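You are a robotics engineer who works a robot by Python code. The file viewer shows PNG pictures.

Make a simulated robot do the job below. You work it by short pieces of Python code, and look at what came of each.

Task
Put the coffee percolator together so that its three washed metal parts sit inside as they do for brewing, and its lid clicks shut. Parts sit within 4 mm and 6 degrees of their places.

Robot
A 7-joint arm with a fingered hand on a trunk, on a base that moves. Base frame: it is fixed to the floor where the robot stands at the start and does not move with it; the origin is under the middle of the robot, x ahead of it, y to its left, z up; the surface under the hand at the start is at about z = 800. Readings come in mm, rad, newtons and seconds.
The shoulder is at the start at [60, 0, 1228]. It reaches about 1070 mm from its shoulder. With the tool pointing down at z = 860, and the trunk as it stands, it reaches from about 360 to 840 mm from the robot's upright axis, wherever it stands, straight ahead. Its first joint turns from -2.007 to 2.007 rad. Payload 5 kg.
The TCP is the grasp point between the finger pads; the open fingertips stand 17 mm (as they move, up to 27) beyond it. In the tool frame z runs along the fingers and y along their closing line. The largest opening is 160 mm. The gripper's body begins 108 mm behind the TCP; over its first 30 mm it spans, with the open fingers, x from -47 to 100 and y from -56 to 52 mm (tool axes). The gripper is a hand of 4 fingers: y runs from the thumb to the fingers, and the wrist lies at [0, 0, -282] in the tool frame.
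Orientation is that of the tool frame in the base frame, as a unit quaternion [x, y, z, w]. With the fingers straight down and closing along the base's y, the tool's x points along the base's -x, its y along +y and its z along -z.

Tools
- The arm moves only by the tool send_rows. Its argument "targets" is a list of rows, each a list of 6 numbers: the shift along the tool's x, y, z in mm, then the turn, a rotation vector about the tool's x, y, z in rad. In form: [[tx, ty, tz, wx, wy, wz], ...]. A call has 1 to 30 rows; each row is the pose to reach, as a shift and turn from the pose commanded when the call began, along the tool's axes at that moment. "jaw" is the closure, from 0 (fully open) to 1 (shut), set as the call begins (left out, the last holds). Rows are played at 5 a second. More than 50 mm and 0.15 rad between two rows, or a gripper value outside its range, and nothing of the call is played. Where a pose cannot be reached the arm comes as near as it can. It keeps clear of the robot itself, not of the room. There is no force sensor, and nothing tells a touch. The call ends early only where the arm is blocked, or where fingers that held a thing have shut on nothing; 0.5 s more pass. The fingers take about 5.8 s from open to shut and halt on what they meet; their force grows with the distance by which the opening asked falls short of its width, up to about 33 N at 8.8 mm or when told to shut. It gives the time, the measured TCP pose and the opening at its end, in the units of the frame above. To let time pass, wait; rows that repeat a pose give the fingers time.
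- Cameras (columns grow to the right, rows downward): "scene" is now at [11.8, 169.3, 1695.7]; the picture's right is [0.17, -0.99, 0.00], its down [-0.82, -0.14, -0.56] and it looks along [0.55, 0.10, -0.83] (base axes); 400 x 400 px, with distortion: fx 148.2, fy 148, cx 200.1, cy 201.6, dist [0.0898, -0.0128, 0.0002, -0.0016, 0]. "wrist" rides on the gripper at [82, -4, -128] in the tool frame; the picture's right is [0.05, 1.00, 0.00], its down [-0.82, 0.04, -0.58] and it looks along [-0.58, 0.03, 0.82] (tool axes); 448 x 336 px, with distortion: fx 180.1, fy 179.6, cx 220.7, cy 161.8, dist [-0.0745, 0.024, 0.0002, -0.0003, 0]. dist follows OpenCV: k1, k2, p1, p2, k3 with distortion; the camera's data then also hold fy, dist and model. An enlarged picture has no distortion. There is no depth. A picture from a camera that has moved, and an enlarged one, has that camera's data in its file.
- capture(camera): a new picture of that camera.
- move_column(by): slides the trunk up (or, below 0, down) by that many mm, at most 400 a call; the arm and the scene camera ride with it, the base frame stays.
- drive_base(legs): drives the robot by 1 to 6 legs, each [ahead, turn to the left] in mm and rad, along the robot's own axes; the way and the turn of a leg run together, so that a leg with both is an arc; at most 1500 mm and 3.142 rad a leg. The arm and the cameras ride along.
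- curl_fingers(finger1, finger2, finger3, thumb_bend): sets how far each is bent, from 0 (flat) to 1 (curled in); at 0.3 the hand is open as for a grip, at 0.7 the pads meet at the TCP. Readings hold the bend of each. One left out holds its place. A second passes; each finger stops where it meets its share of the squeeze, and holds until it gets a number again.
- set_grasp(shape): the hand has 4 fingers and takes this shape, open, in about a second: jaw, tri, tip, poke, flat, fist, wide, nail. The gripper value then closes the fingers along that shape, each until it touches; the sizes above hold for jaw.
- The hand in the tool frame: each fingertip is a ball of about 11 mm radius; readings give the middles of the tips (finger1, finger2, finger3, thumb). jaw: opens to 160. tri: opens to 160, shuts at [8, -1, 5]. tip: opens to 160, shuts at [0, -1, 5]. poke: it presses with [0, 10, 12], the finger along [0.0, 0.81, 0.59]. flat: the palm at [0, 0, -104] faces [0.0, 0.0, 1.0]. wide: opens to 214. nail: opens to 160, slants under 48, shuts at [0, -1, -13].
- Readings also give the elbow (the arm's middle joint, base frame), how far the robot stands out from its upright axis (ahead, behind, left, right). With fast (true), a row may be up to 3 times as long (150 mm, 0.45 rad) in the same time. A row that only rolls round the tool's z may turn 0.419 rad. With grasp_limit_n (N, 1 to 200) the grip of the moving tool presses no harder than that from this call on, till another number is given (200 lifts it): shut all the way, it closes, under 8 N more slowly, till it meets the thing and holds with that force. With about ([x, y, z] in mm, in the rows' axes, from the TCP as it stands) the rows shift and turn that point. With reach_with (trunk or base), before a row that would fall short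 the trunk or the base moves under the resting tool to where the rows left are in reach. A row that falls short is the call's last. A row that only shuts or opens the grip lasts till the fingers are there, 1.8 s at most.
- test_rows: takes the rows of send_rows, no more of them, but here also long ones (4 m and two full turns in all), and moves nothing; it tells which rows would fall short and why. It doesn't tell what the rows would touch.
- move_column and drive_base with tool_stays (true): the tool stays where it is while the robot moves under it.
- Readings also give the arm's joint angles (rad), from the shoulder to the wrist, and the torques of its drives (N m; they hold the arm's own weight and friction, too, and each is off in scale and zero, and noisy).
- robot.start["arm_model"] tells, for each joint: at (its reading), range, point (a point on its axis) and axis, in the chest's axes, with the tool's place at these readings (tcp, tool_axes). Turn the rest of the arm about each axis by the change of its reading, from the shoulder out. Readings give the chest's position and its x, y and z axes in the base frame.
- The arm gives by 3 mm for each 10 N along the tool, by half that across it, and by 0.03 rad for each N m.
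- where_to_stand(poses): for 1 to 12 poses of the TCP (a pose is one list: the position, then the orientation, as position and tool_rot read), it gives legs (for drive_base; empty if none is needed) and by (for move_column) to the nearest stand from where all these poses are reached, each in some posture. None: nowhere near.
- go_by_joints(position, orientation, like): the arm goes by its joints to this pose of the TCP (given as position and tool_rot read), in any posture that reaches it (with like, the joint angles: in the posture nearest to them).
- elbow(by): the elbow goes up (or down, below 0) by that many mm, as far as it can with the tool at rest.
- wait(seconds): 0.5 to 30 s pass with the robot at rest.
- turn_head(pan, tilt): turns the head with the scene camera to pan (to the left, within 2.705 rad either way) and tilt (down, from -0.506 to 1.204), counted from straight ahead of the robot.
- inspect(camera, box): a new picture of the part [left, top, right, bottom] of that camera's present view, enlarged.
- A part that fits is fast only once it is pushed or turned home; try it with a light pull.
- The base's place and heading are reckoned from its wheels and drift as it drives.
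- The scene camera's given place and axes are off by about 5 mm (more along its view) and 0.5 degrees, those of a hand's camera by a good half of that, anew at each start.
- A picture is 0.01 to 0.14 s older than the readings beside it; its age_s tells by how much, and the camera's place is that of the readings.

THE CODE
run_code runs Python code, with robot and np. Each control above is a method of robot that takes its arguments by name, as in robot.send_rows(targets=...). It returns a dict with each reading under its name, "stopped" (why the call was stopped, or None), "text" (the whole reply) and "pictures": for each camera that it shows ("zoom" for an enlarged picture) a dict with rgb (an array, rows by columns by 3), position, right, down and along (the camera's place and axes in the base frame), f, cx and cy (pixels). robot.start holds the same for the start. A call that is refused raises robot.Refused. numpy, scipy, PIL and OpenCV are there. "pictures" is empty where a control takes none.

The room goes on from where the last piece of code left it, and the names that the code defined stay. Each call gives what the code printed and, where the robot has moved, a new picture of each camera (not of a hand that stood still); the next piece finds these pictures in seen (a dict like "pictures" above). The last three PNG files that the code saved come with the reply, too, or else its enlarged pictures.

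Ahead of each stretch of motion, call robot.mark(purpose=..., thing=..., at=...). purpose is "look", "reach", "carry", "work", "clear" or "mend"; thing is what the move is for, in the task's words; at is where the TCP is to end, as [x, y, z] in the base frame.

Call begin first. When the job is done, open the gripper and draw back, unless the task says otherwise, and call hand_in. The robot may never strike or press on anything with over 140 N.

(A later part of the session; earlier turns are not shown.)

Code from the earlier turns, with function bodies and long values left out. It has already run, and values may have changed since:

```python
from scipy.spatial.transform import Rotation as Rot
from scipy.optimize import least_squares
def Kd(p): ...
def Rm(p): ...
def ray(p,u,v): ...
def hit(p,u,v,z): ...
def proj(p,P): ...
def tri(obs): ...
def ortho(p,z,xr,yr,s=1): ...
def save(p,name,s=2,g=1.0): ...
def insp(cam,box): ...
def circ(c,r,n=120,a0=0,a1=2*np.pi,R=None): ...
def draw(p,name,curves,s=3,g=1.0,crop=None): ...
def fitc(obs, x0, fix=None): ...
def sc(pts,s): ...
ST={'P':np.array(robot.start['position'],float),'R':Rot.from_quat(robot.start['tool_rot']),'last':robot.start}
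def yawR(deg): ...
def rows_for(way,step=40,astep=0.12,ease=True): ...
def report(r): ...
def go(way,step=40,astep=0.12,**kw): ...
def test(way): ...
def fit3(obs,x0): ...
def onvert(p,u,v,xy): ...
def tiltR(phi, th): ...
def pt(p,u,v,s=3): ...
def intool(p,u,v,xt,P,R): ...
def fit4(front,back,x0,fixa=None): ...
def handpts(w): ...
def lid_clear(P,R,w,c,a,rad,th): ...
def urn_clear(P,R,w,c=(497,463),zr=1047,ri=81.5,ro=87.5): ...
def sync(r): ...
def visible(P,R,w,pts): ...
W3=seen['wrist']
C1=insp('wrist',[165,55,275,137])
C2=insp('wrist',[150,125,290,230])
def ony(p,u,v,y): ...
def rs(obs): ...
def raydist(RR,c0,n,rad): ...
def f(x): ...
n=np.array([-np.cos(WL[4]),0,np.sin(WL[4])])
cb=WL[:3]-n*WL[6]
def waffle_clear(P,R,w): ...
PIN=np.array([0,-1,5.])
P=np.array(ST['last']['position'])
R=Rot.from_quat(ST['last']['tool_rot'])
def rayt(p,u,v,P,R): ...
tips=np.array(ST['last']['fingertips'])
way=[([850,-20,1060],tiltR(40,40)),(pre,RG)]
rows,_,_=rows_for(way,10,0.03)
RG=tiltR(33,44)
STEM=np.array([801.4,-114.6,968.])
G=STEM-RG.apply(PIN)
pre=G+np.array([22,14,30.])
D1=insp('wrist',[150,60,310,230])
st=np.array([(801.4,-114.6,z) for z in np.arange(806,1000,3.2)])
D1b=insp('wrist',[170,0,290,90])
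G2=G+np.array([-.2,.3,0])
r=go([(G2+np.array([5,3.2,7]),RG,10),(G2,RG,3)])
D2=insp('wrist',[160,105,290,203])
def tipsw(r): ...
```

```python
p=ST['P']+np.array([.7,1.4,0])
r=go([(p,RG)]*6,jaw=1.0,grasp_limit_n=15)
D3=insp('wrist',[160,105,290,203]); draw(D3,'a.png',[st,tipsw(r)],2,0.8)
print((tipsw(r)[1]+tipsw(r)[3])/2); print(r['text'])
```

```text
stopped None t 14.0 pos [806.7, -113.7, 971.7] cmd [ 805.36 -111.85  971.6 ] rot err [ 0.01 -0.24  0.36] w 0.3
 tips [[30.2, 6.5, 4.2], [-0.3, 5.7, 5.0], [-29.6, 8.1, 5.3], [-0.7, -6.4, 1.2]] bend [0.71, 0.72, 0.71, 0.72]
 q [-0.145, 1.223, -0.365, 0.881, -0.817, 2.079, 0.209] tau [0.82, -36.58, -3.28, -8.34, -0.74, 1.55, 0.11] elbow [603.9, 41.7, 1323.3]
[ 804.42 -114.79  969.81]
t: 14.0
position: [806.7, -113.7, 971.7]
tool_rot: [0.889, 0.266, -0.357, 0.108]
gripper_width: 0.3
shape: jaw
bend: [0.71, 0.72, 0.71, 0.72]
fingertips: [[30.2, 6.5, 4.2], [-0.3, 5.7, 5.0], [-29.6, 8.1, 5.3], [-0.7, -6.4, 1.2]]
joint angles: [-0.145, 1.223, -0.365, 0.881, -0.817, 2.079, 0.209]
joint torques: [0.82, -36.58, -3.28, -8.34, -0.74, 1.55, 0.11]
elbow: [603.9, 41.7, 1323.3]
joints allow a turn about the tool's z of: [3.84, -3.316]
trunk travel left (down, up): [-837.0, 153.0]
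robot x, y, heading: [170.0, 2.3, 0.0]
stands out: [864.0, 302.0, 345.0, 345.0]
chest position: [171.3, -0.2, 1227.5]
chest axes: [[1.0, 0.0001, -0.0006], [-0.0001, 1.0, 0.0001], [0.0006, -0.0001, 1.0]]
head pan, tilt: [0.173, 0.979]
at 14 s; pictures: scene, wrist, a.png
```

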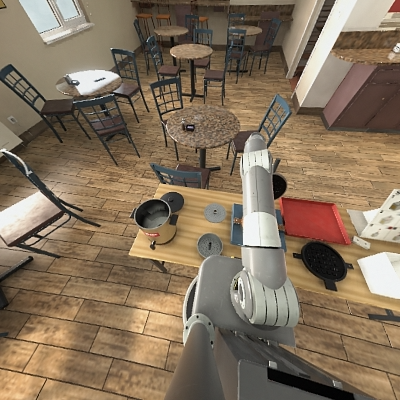

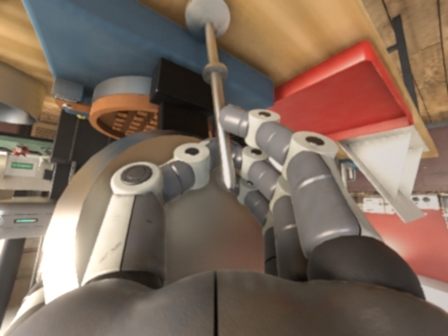

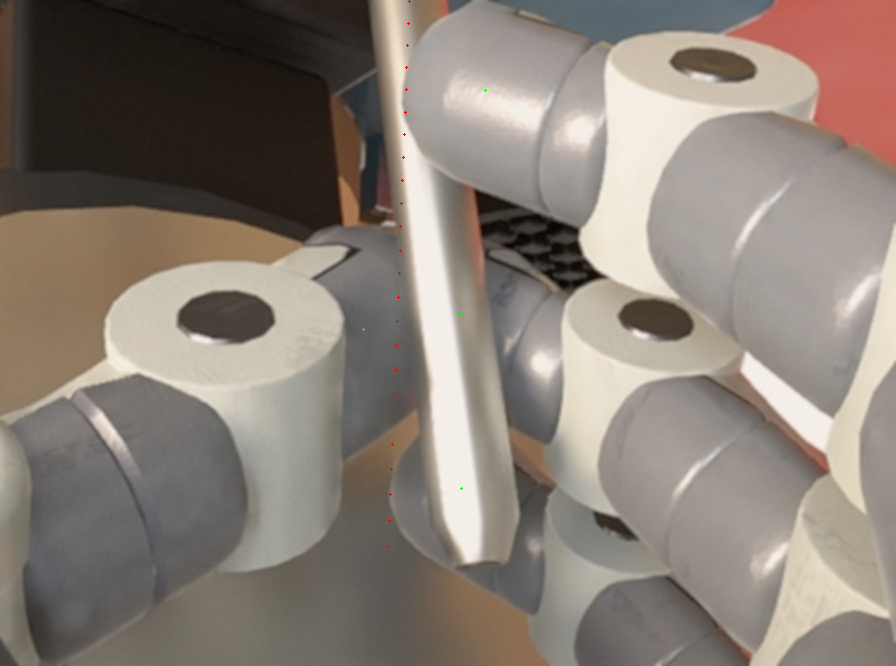

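```python
D4=insp('wrist',[150,0,290,105]); save(D4,'a.png',3,0.8)
D5=insp('wrist',[160,95,290,200]); save(D5,'b.png',3,0.8)
W5=seen['wrist']; save(W5,'c.png',3,0.8)
```

```text
at 14 s; pictures: a.png, b.png, c.png
```

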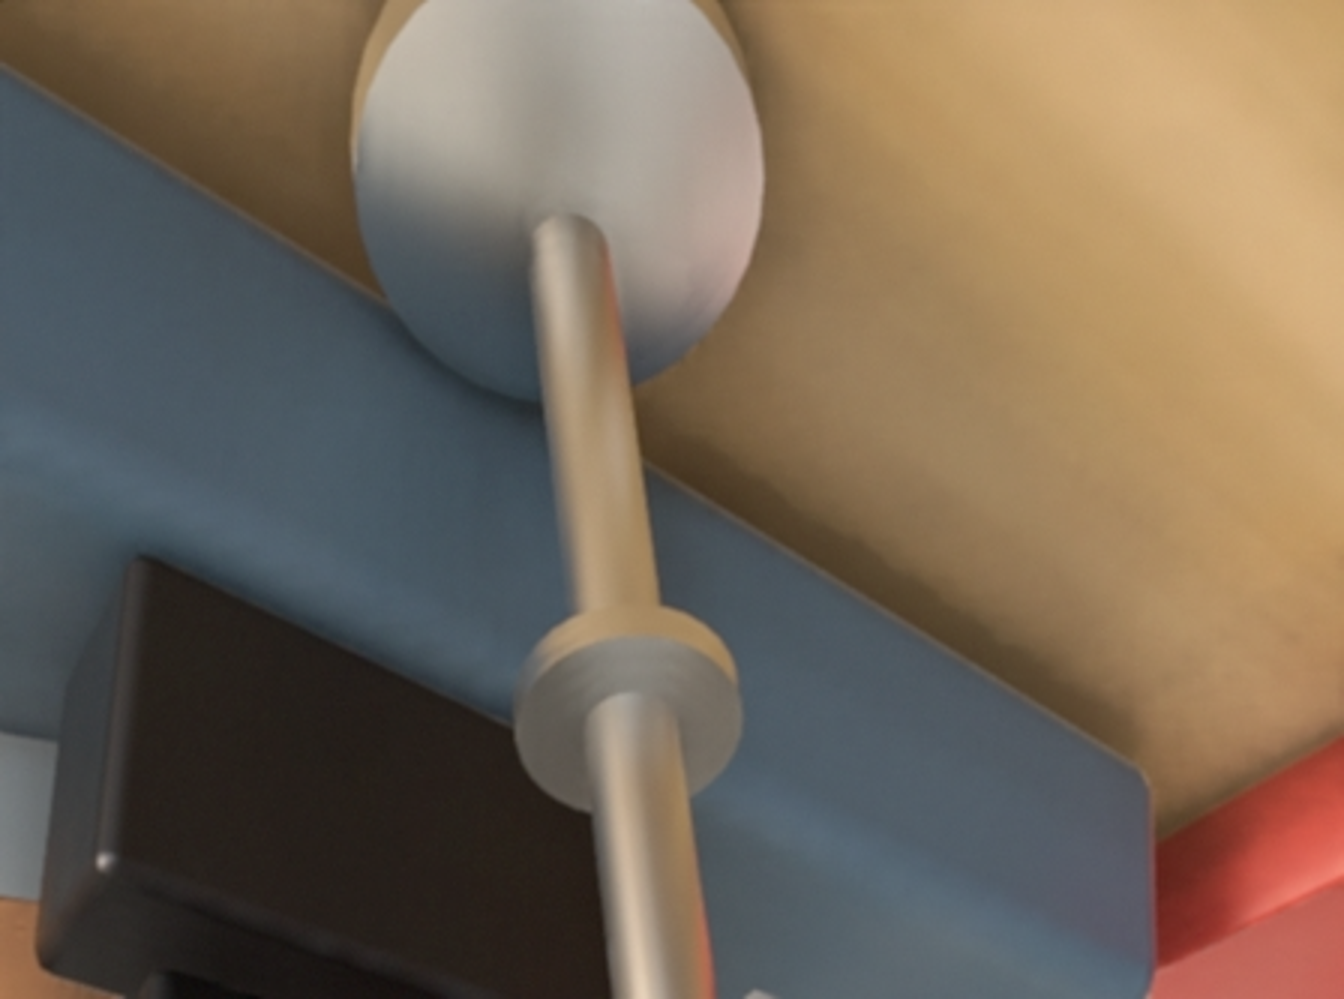

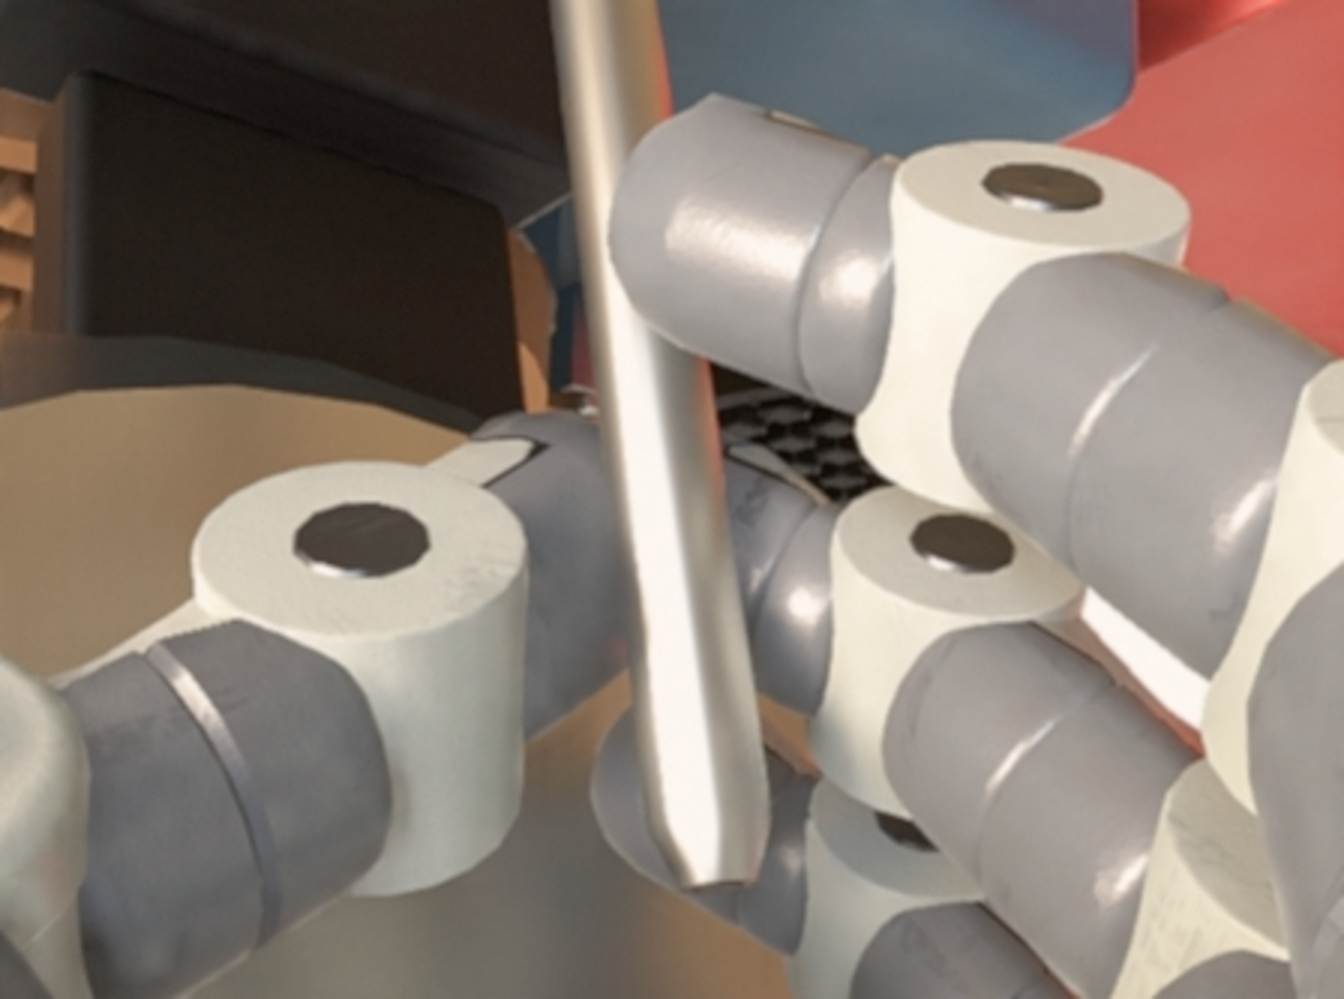

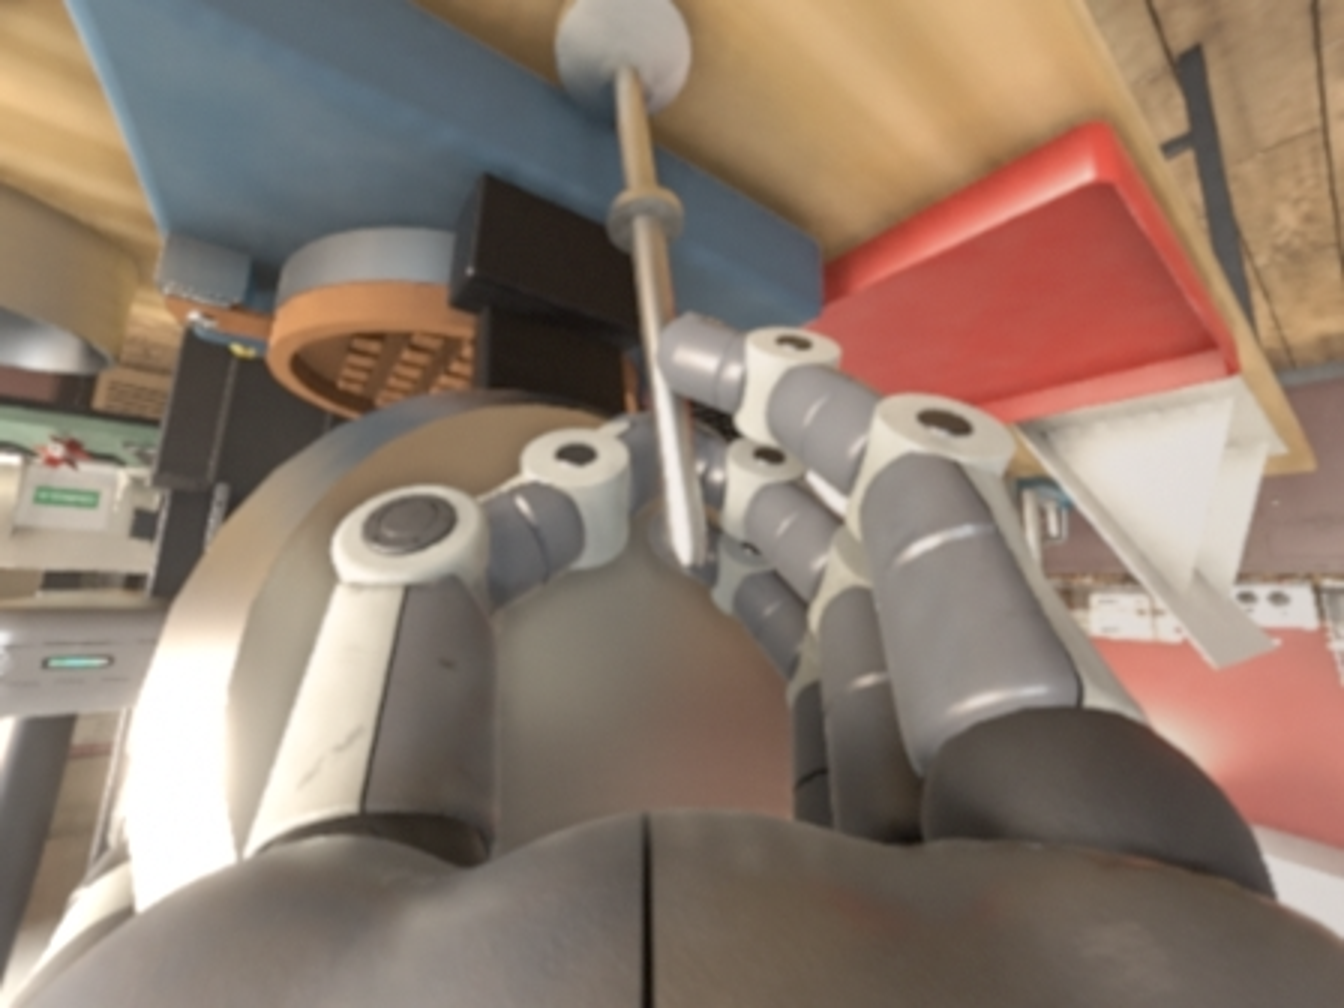

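```python
def axisR(a,b): return Rot.from_rotvec([a,b,0])
def fitstem(x0,foot=(),collar=(),top=(),edges=(),rr=4.6):
    # x: bottom centre, tilt rotvec
    RFo,RC,RT,RE=rs(foot),rs(collar),rs(top),rs(edges)
    def f(x):
        d=axisR(x[3],x[4]).apply([0,0,1]);o=[]
        for RR,s,rad in ((RFo,7.5,25),(RC,90.3,12.3)):
            c0=x[:3]+d*s
            for c,w in RR:
                t=((c0-c)@d)/(w@d);o+=list(np.linalg.norm(c+w*t[:,None]-c0,axis=1)-rad)
        for c,w in RT:
            for ww in w: o+=list(2*np.cross(x[:3]+d*200-c,ww))
        for c,w in RE:
            for ww in w:
                m=np.cross(ww,d);m/=np.linalg.norm(m);o.append(3*(abs((x[:3]-c)@m)-rr))
        return np.array(o)
    s=least_squares(f,x0,x_scale=[1,1,1,.01,.01]);return s.x[:3],axisR(*s.x[3:]).apply([0,0,1]),np.sqrt(np.mean(s.fun**2))
# rod radius from the picture before the pinch
e2=sc([(371,20),(446,20),(360,280),(439,280),(351,490),(433,490)],2)
o,w=rs([(D2,e2)])[0]
dd=[(np.array([801.5,-114.2,900])-o)@(np.cross(ww,[0,0,1])/np.linalg.norm(np.cross(ww,[0,0,1]))) for ww in w];print(np.array(dd))
rr=np.mean(np.abs(dd))
ft=sc([(420,2),(375,75),(356,180),(385,295),(450,370),(530,402),(640,383),(720,320),(765,190),(745,80),(692,2)],3)
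cl=sc([(516,725),(550,665),(630,637),(705,660),(743,720),(725,770),(695,795),(585,812),(535,780)],3)
ed=sc([(555,20),(661,20),(640,740),(762,740),(617,520),(728,520)],3)
b,d,e=fitstem([785,-115,803,0,0.1],[(D4,ft)],[(D4,cl)],[(D5,sc([(716,884)],3))],[(D5,ed),(D4,sc([(611,980),(713,980),(572,570),(655,570)],3))],rr)
print(b,d,np.degrees(np.arccos(d[2])),e)
T=tipsw(r)
for t in T:
    s=(t-b)@d;v=t-b-s*d;print(round(s,1),v,round(np.linalg.norm(v),1),'lid gap',round(float(-(t-cb)@n),1))
```

```text
[-5.41  4.53 -5.28  4.74 -5.2   4.86]
[ 780.4  -107.75  804.29] [ 0.19 -0.04  0.98] 11.154695234160933 0.550449049450545
149.5 [17.45  5.22 -3.14] 18.5 lid gap 59.5
166.4 [-5.07 -5.78  0.73] 7.7 lid gap 35.5
183.6 [-24.85 -18.78   3.98] 31.4 lid gap 14.4
168.0 [-10.07   5.69   2.18] 11.8 lid gap 30.2
at 14 s; pictures: none, as the robot has not moved
```

```python
P=np.array(r['position']);R=Rot.from_quat(r['tool_rot']);bt=R.inv().apply(b-P);dt=R.inv().apply(d);print(bt,dt)
p=ST['P']+np.array([15,8,4.])
robot.mark(purpose='mend',thing='percolator stem',at=[float(v) for v in p])
r=go([(p,RG,5)])
def stemcurves(r):
    P=np.array(r['position']);R=Rot.from_quat(r['tool_rot']);bb=P+R.apply(bt);dd=R.apply(dt)
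    Rr=Rot.align_vectors([dd],[[0,0,1]])[0].as_matrix()
    return [np.array([bb+dd*s for s in np.linspace(7,200,40)]),circ(bb+dd*7.5,25,R=Rr),circ(bb+dd*90.3,12.3,40,R=Rr)]
D6=insp('wrist',[140,0,310,200]); draw(D6,'a.png',stemcurves(r),3,0.8)
```

```text
[102.34 -19.78 133.75] [-0.58  0.14 -0.8 ]
stopped None t 15.1 pos [819.2, -105.2, 974.6] cmd [ 820.36 -103.85  975.6 ] rot err [-0.03 -0.03  0.09] w 0.0
 tips [[30.1, 5.8, 5.1], [-0.1, 10.8, 7.5], [-30.2, 2.2, 3.3], [-0.7, -6.4, 1.2]] bend [0.72, 0.7, 0.73, 0.72]
 q [-0.141, 1.278, -0.379, 0.761, -0.857, 2.189, 0.141] tau [1.58, -36.76, -3.65, -10.49, -1.26, 0.34, -0.05] elbow [609.0, 41.8, 1302.2]
at 15 s; pictures: scene, wrist, a.png
```

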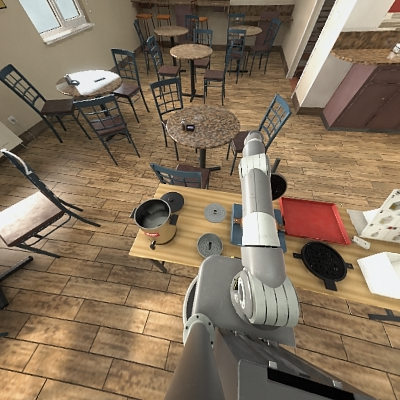

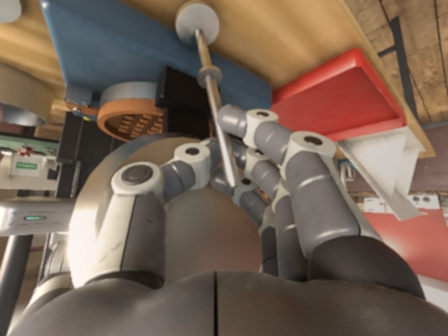

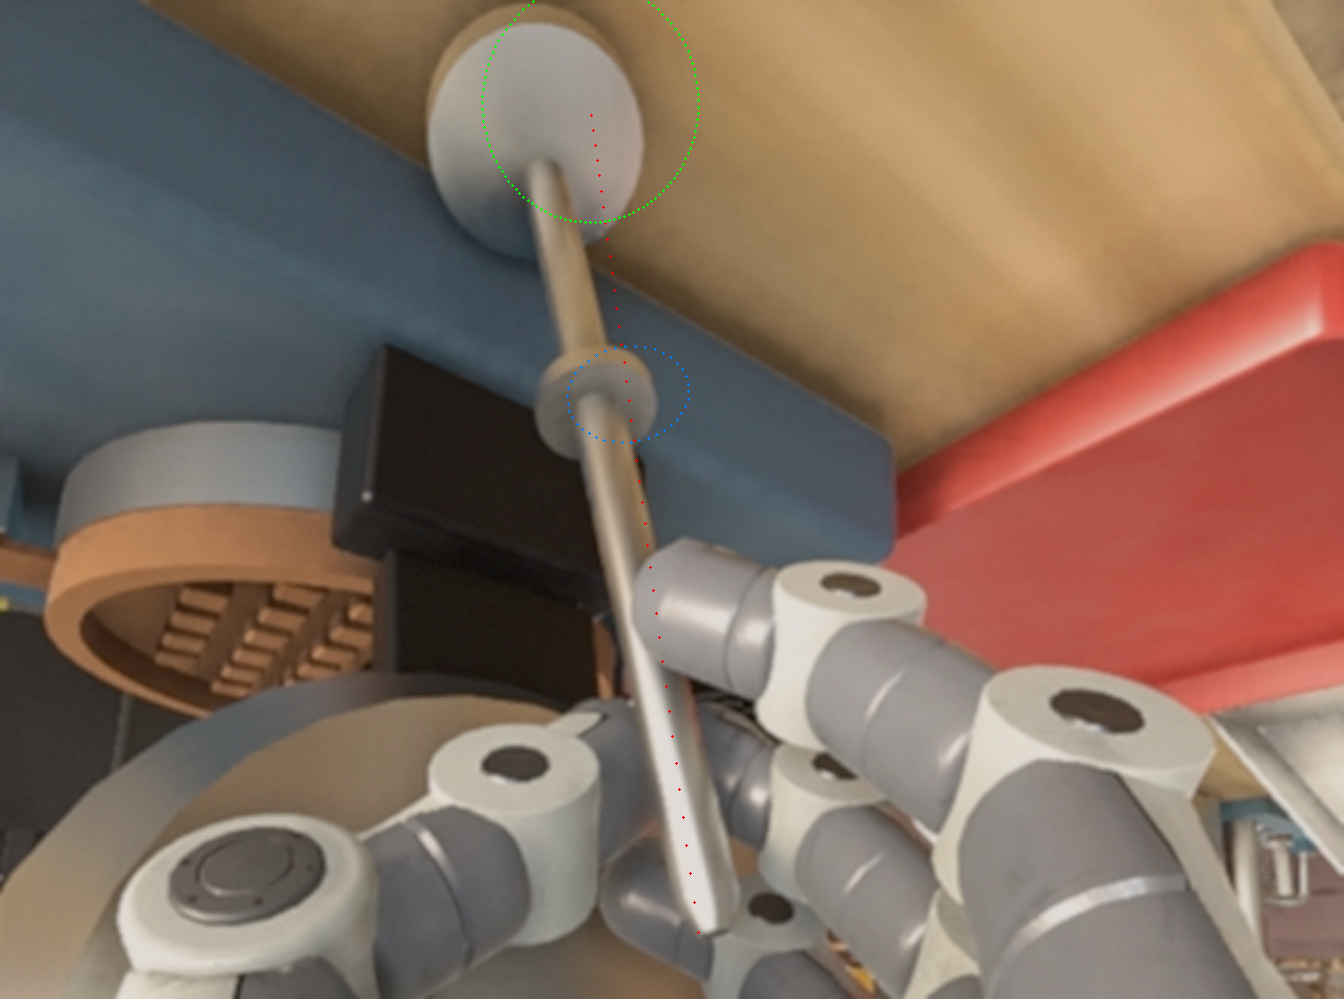

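```python
D7=insp('wrist',[140,0,280,105]); save(D7,'a.png',3,0.8)
D8=insp('wrist',[160,95,290,200]); save(D8,'b.png',3,0.8)
```

```text
at 15 s; pictures: a.png, b.png
```

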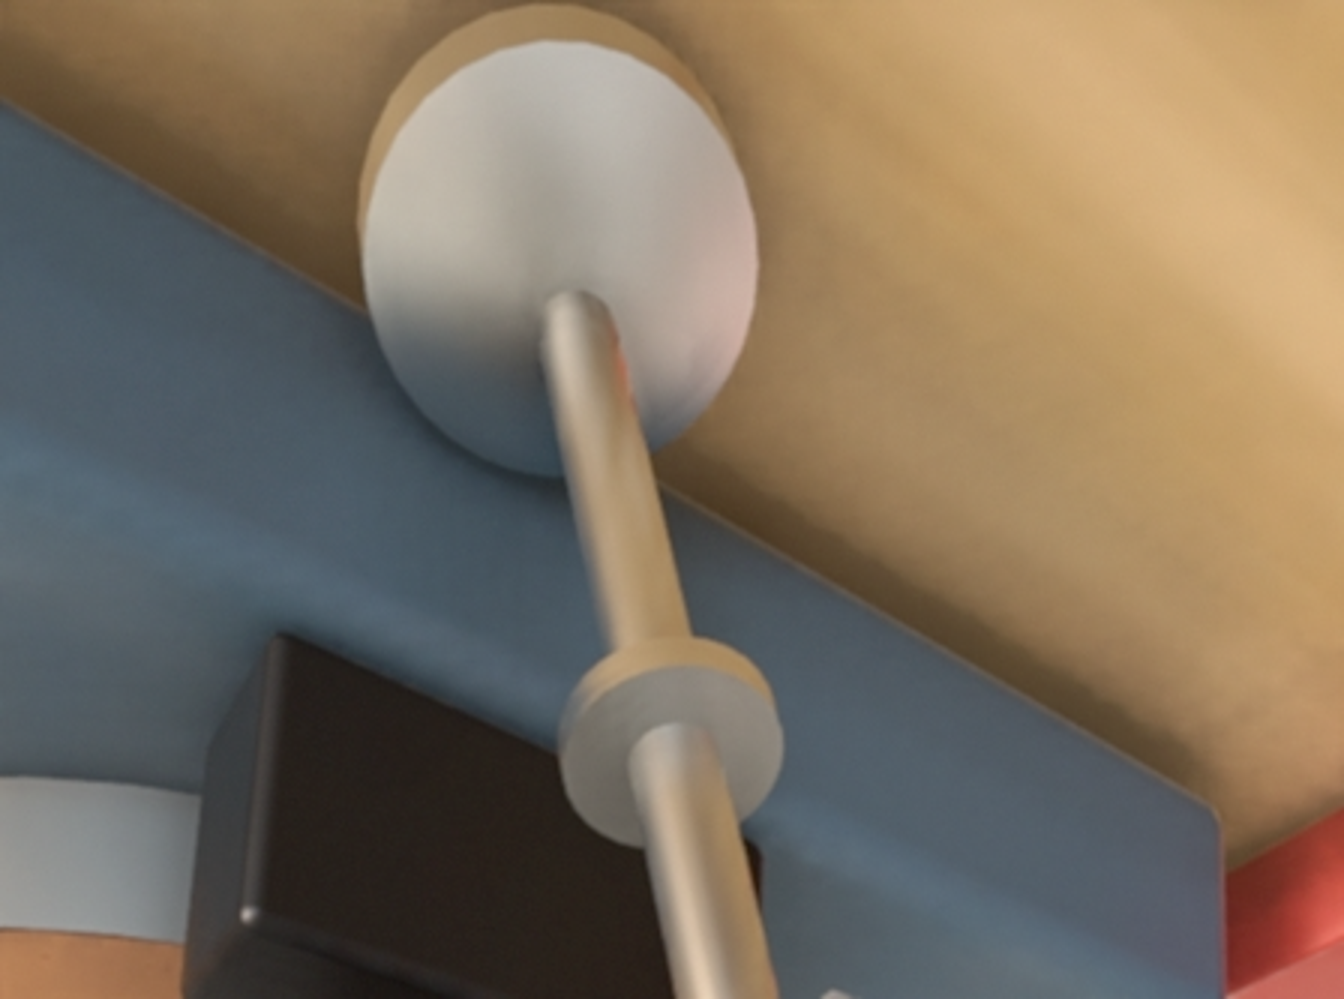

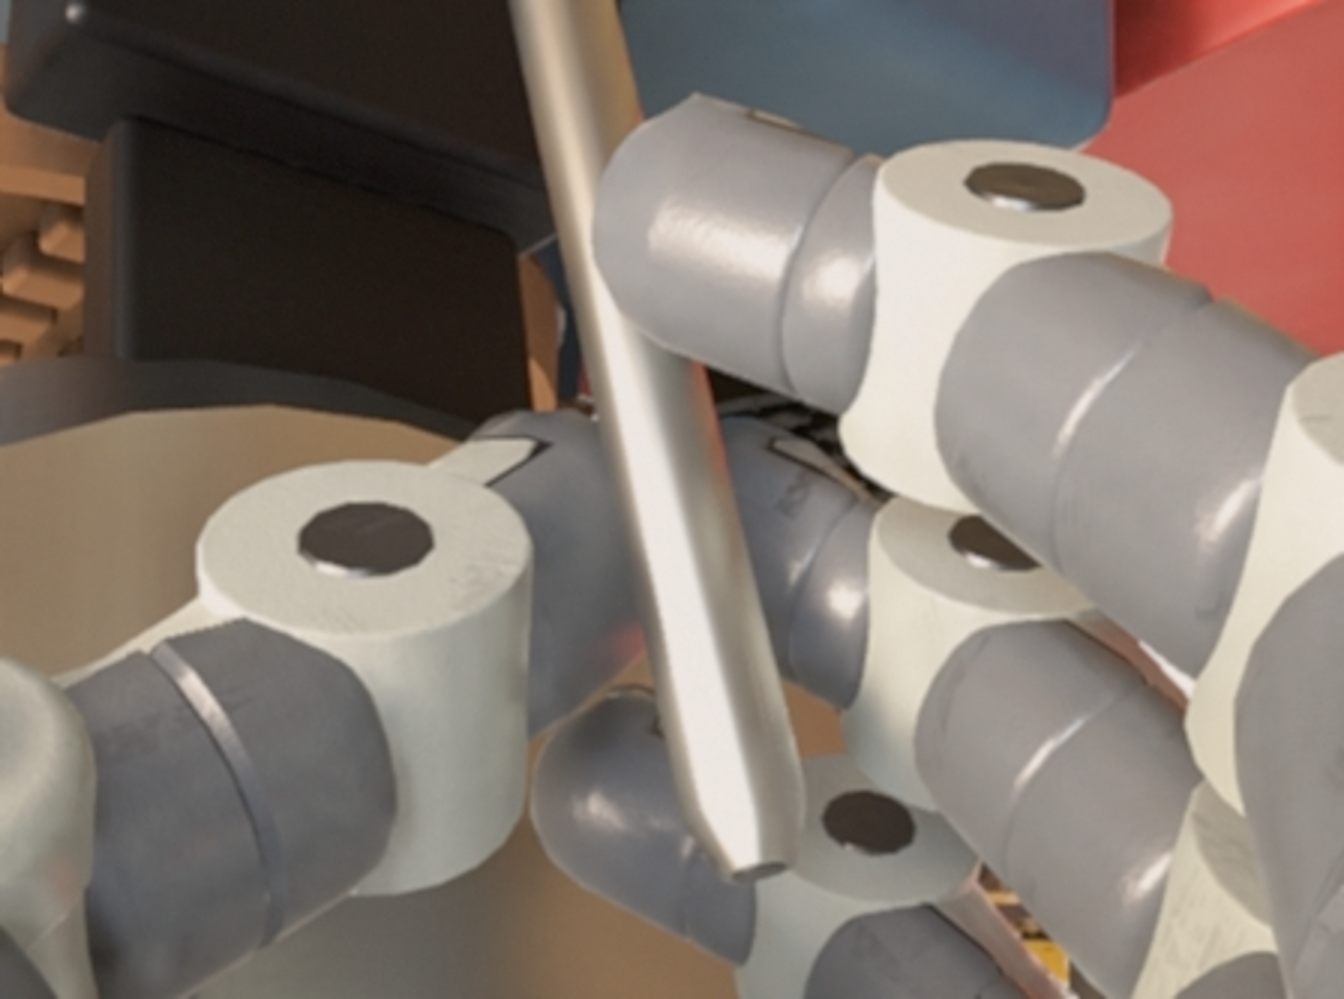

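```python
ft=sc([(555,41),(470,62),(400,130),(363,260),(385,360),(450,440),(545,477),(655,450),(720,390),(759,265),(735,155),(660,72)],3)
cl=sc([(561,755),(600,690),(685,666),(750,688),(784,745),(768,790),(742,820),(635,846),(582,815)],3)
ed=sc([(515,20),(620,20),(671,740),(798,740),(622,520),(740,520)],3)
b,d,e=fitstem([785,-115,803,0,0.2],[(D7,ft)],[(D7,cl)],[(D8,sc([(759,872)],3))],[(D8,ed),(D7,sc([(672,980),(774,980),(592,570),(679,570)],3))],rr)
print(b,d,np.degrees(np.arccos(d[2])),e, 'low edge z',b[2]-25*np.sqrt(1-d[2]**2))
P=np.array(r['position']);R=Rot.from_quat(r['tool_rot']);bt=R.inv().apply(b-P);dt=R.inv().apply(d);print(bt,dt)
for t in np.array(r['fingertips']):
    s=(t-bt)@dt;v=t-bt-s*dt;print(round(s,1),'axis pt',bt+s*dt,'v',v,round(np.linalg.norm(v),1))
print('waffle base line',hit(*pt(D7,0,100),800),hit(*pt(D7,360,312),800),hit(*pt(D7,1200,800),800))
print('before',hit(*pt(D1b,0,88,2),800),hit(*pt(D1b,730,552,2),800))
```

```text
[780.16 -91.83 812.58] [ 0.28 -0.08  0.96] 16.97565301029421 0.5082788865985555 low edge z 805.2802565694576
[ 94.24 -32.63 134.19] [-0.52  0.22 -0.82]
148.3 axis pt [16.57 -0.32 12.09] v [13.53  6.12 -6.99] 16.4
163.2 axis pt [ 8.75  2.93 -0.21] v [-8.85  7.87  7.71] 14.1
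180.6 axis pt [ -0.34   6.71 -14.5 ] v [-29.86  -4.51  17.8 ] 35.1
165.0 axis pt [ 7.83  3.32 -1.65] v [-8.53 -9.72  2.85] 13.2
waffle base line [744.22 -29.58 800.  ] [743.87 -77.63 800.  ] [ 743.96 -261.69  800.  ]
before [745.29 -55.16 800.  ] [ 744.83 -264.32  800.  ]
at 15 s; pictures: none, as the robot has not moved
```

```python
def align(a,bv):
    a=np.array(a)/np.linalg.norm(a);bv=np.array(bv,float)/np.linalg.norm(bv);c=np.cross(a,bv);s=np.linalg.norm(c)
    return Rot.from_rotvec(c/s*np.arctan2(s,a@bv)) if s>1e-9 else Rot.identity()
A=align(ST['R'].apply(dt),[0,0,1]);RV=A*ST['R']
def pose_for(foot,R): return (np.array(foot,float)-R.apply(bt),R)
R1=Rot.from_rotvec(A.as_rotvec()*0.3)*ST['R']
way=[pose_for([805,-55,812],R1)+(12,),pose_for([818,50,808],RV)+(16,)]
print(way[0][0],way[1][0])
rows,_,_=rows_for(way,10,0.05)
print([round(float(waffle_clear(ST['P']+ST['R'].apply(q[:3]),ST['R']*Rot.from_rotvec(q[3:]),-14)[0])) for q in rows])
test([w[:2] for w in way])
```

```text
[830.03 -64.71 977.02] [809.6   49.33 974.98]
[15, 17, 19, 21, 18, 16, 13, 10, 13, 20, 29, 38]
every row is in reach
fingertips at the last pose, as now bent (base frame): [[834.0, 51.0, 956.0], [812.0, 36.0, 971.0], [786.0, 34.0, 988.0], [805.0, 53.0, 972.0]]
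at 15 s; pictures: scene, wrist
```

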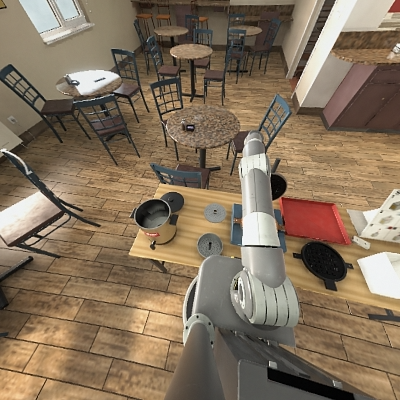

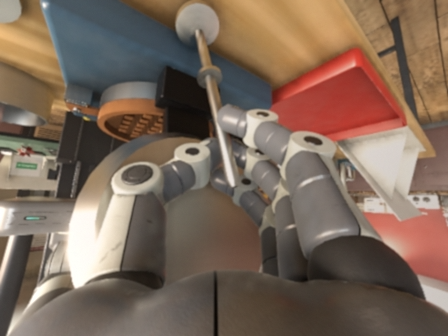

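```python
way=[pose_for([808,-52,812],R1)+(12,),pose_for([822,75,808],RV)+(16,)]
robot.mark(purpose='carry',thing='percolator stem',at=[float(v) for v in way[-1][0]])
r=go(way)
D9=insp('wrist',[140,0,310,200]); draw(D9,'a.png',stemcurves(r),3,0.8)
```

```text
stopped None t 18.2 pos [814.0, 73.5, 973.2] cmd [813.6   74.33 974.98] rot err [0.09 0.22 0.01] w 0.0
 tips [[30.4, 2.6, 4.0], [-0.1, 10.8, 7.5], [-30.2, 2.2, 3.3], [-0.7, -6.4, 1.2]] bend [0.73, 0.7, 0.73, 0.72]
 q [-0.426, 1.084, -0.297, 1.065, -0.665, 1.817, 0.757] tau [1.49, -35.78, -2.98, -10.83, -0.93, 0.49, -0.02] elbow [564.0, 139.7, 1376.8]
at 18 s; pictures: scene, wrist, a.png
```

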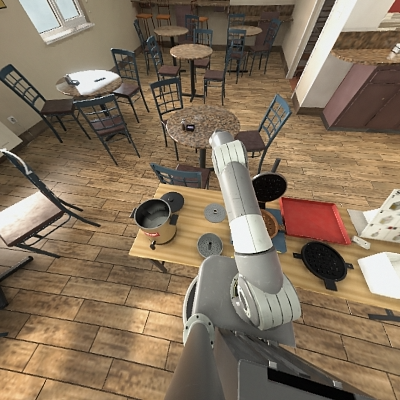

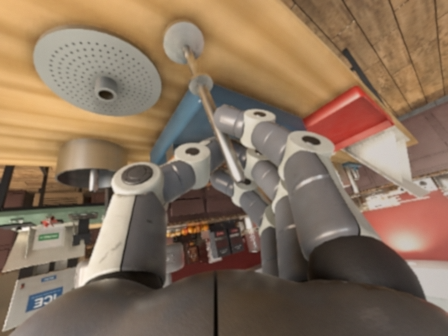

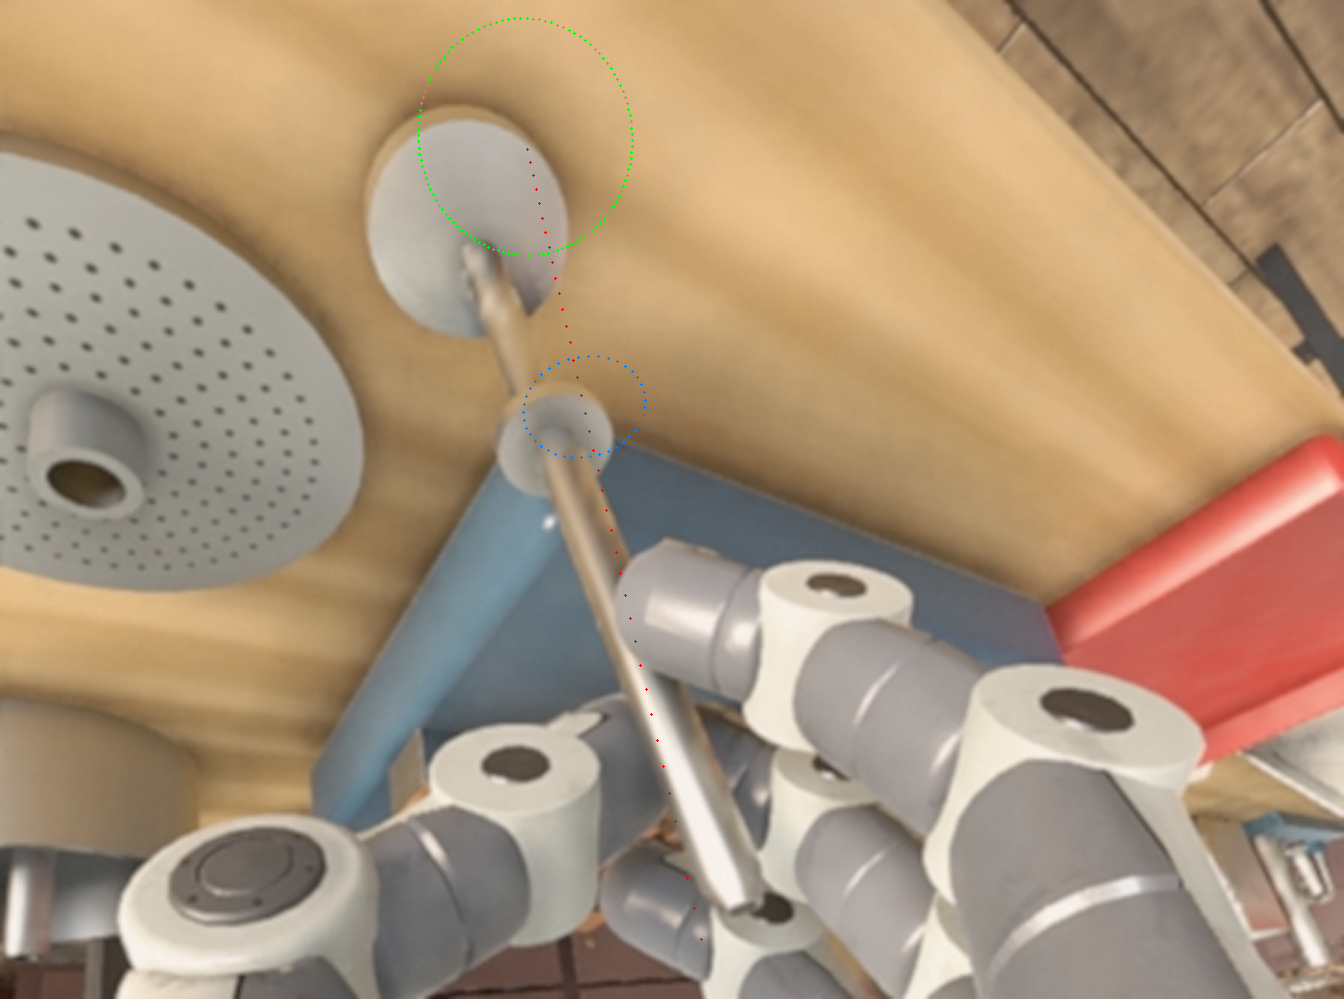

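```python
ft=sc([(470,119),(420,130),(382,170),(368,230),(385,290),(425,327),(475,338),(535,310),(560,275),(569,228),(553,170),(515,131)],3)
cl=sc([(497,450),(515,410),(558,393),(597,407),(613,442),(600,476),(545,496),(510,480)],3)
ed=sc([(566,520),(609,520),(640,730),(701,730),(685,840),(751,840)],3)
b,d,e=fitstem([790,75,803,0,0.2],[(D9,ft)],[(D9,cl)],[(D9,sc([(743,908)],3))],[(D9,ed)],rr)
print(b,d,np.degrees(np.arccos(d[2])),e, 'low edge z',b[2]-25*np.sqrt(1-d[2]**2))
P=np.array(r['position']);R=Rot.from_quat(r['tool_rot']);bt=R.inv().apply(b-P);dt=R.inv().apply(d);print(bt,dt)
for t in np.array(r['fingertips']):
    s=(t-bt)@dt;v=t-bt-s*dt;print(round(s,1),'axis pt',bt+s*dt,'v',v,round(np.linalg.norm(v),1))
draw(D9,'a.png',stemcurves(r),3,0.8)
D10=insp('wrist',[170,100,280,190]); save(D10,'b.png',3,0.8)
P3=insp('wrist',[25,15,170,125]); save(P3,'c.png',3,0.8)
K3=insp('wrist',[45,130,135,200])
```

```text
[795.48  77.86 806.2 ] [ 0.16 -0.04  0.99] 9.789974442743825 1.0082625865925525 low edge z 801.951305510855
[ 74.99 -48.98 142.22] [-0.41  0.33 -0.85]
152.9 axis pt [12.96  1.78 11.99] v [17.44  0.82 -7.99] 19.2
165.0 axis pt [8.04 5.8  1.67] v [-8.14  5.    5.83] 11.2
178.0 axis pt [ 2.79 10.1  -9.34] v [-32.99  -7.9   12.64] 36.2
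164.9 axis pt [8.08 5.77 1.76] v [ -8.78 -12.17  -0.56] 15.0
at 18 s; pictures: a.png, b.png, c.png
```

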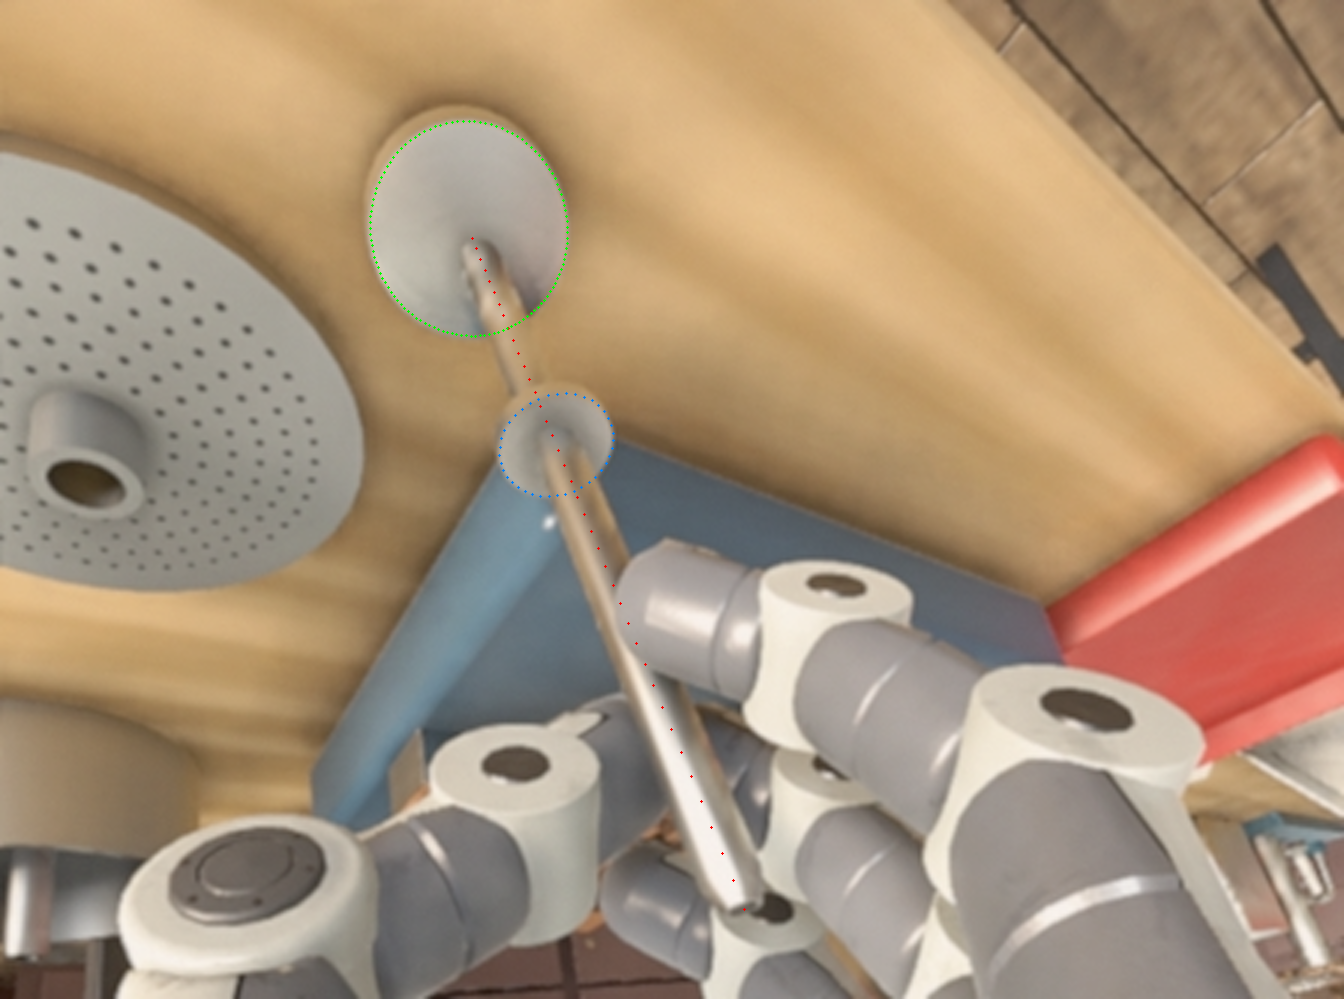

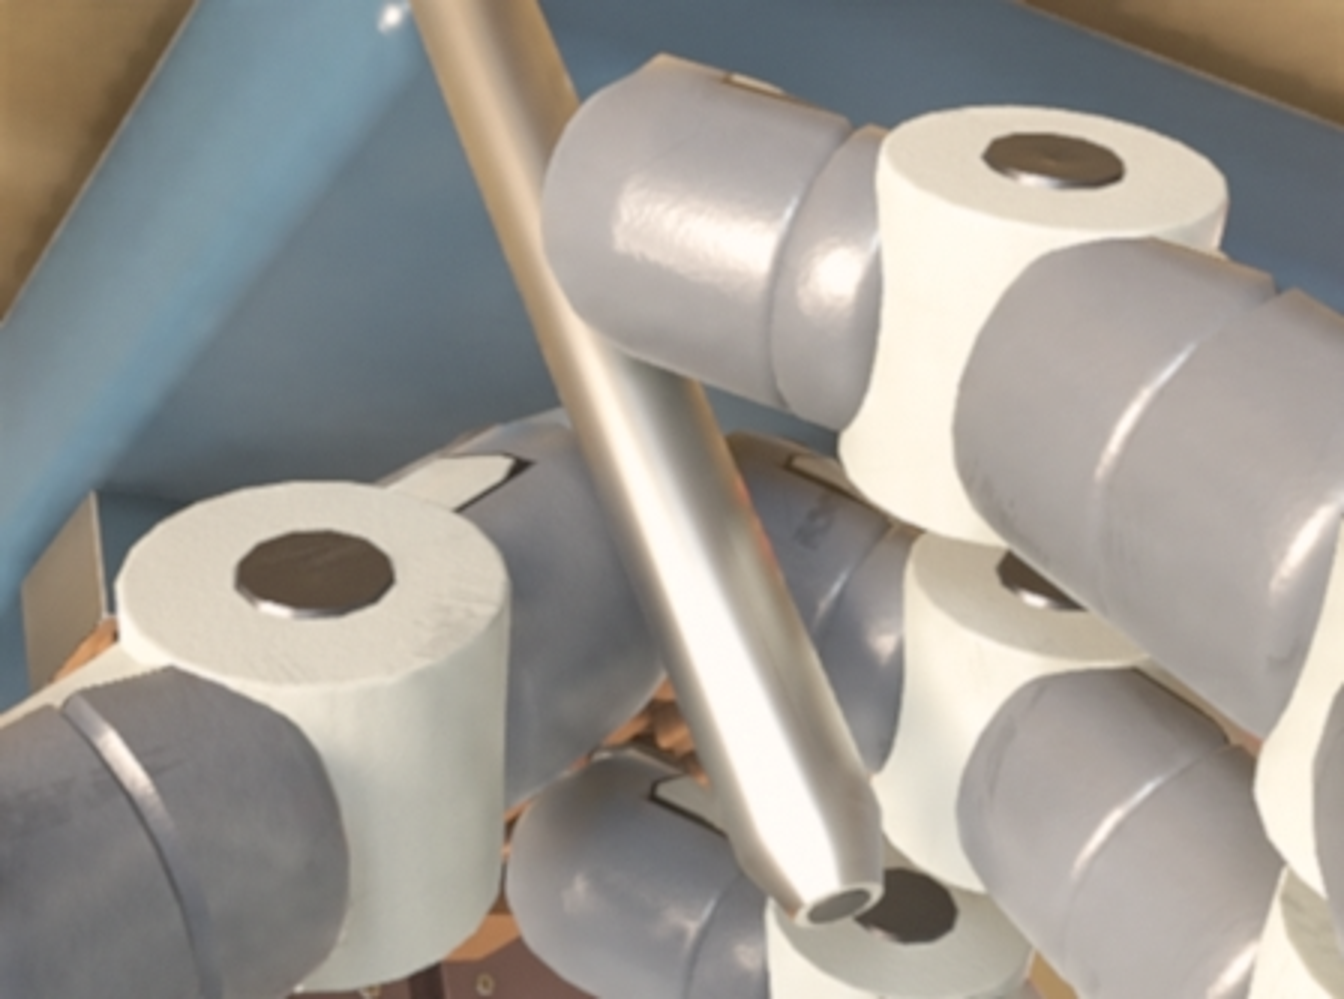

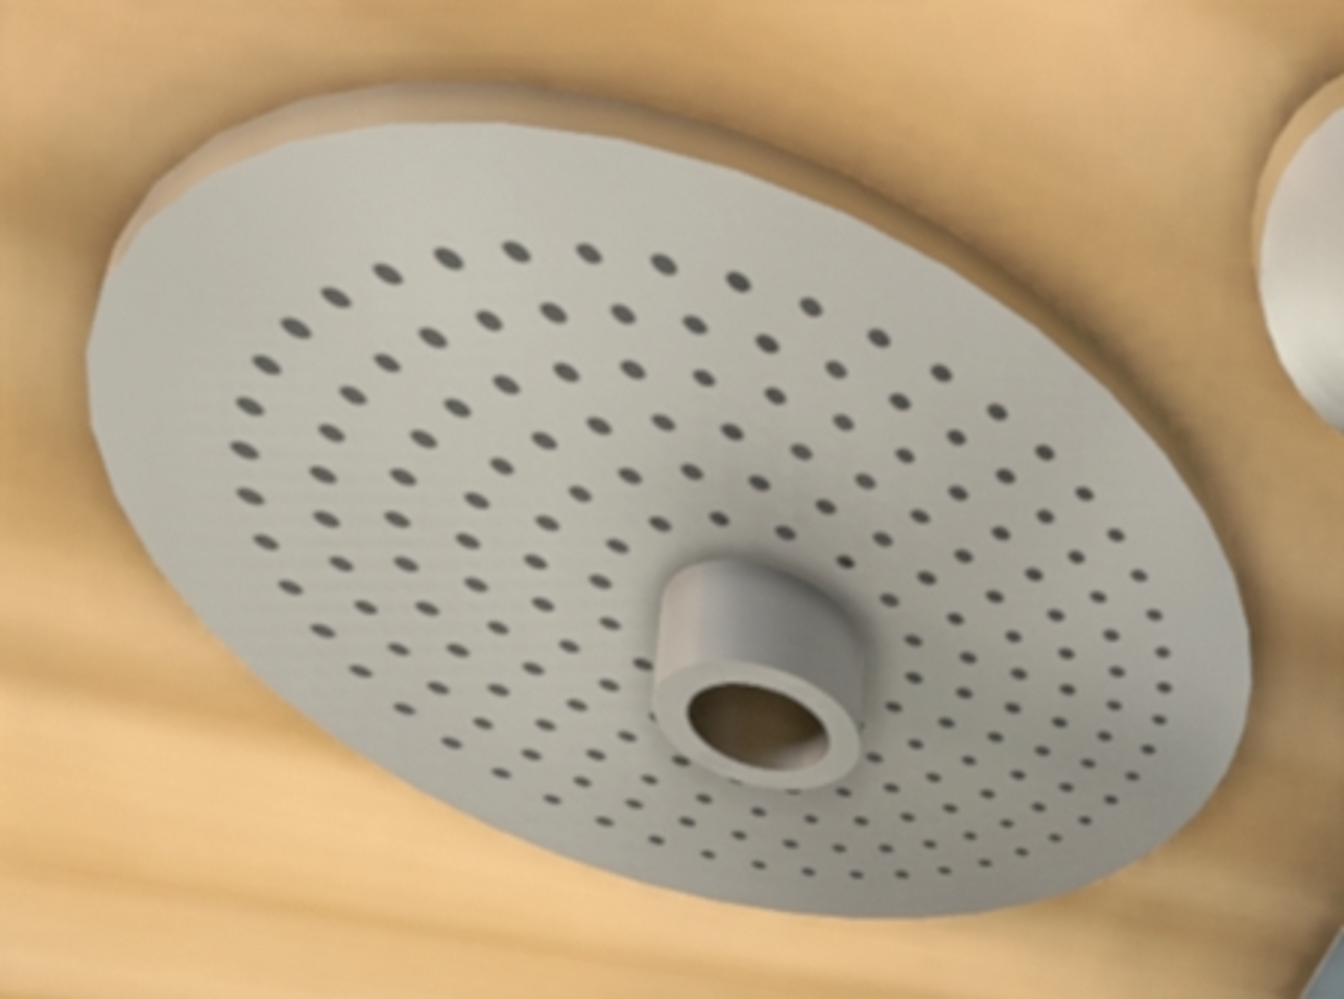

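```python
POSE={}  # pictures taken at each rest pose
p1=ST['P']+np.array([-28,5.5,0])
RU=tiltR(45,0);p2=np.array([795.5,77.5,1012])
robot.mark(purpose='mend',thing='percolator stem',at=[float(v) for v in p1])
r=go([(p1,None,6)])
D11=insp('wrist',[140,0,310,200]); 
st=np.array([(795.5,78,z) for z in np.arange(807,1000.1,4.825)])
draw(D11,'a.png',[st,circ([795.5,78,807],25),circ([795.5,78,890],12.3,40)],3,0.8)
P4=insp('wrist',[15,0,175,120])
```

```text
stopped None t 19.5 pos [785.6, 78.7, 974.7] cmd [785.6   79.83 974.98] rot err [ 0.2   0.24 -0.01] w 0.0
 tips [[30.4, 2.6, 4.0], [-0.1, 10.8, 7.5], [-30.2, 2.2, 3.3], [-0.7, -6.4, 1.2]] bend [0.73, 0.7, 0.73, 0.72]
 q [-0.459, 1.012, -0.29, 1.206, -0.634, 1.735, 0.824] tau [0.96, -34.17, -3.17, -10.36, -1.0, 0.64, -0.04] elbow [548.1, 146.5, 1398.6]
at 20 s; pictures: scene, wrist, a.png
```

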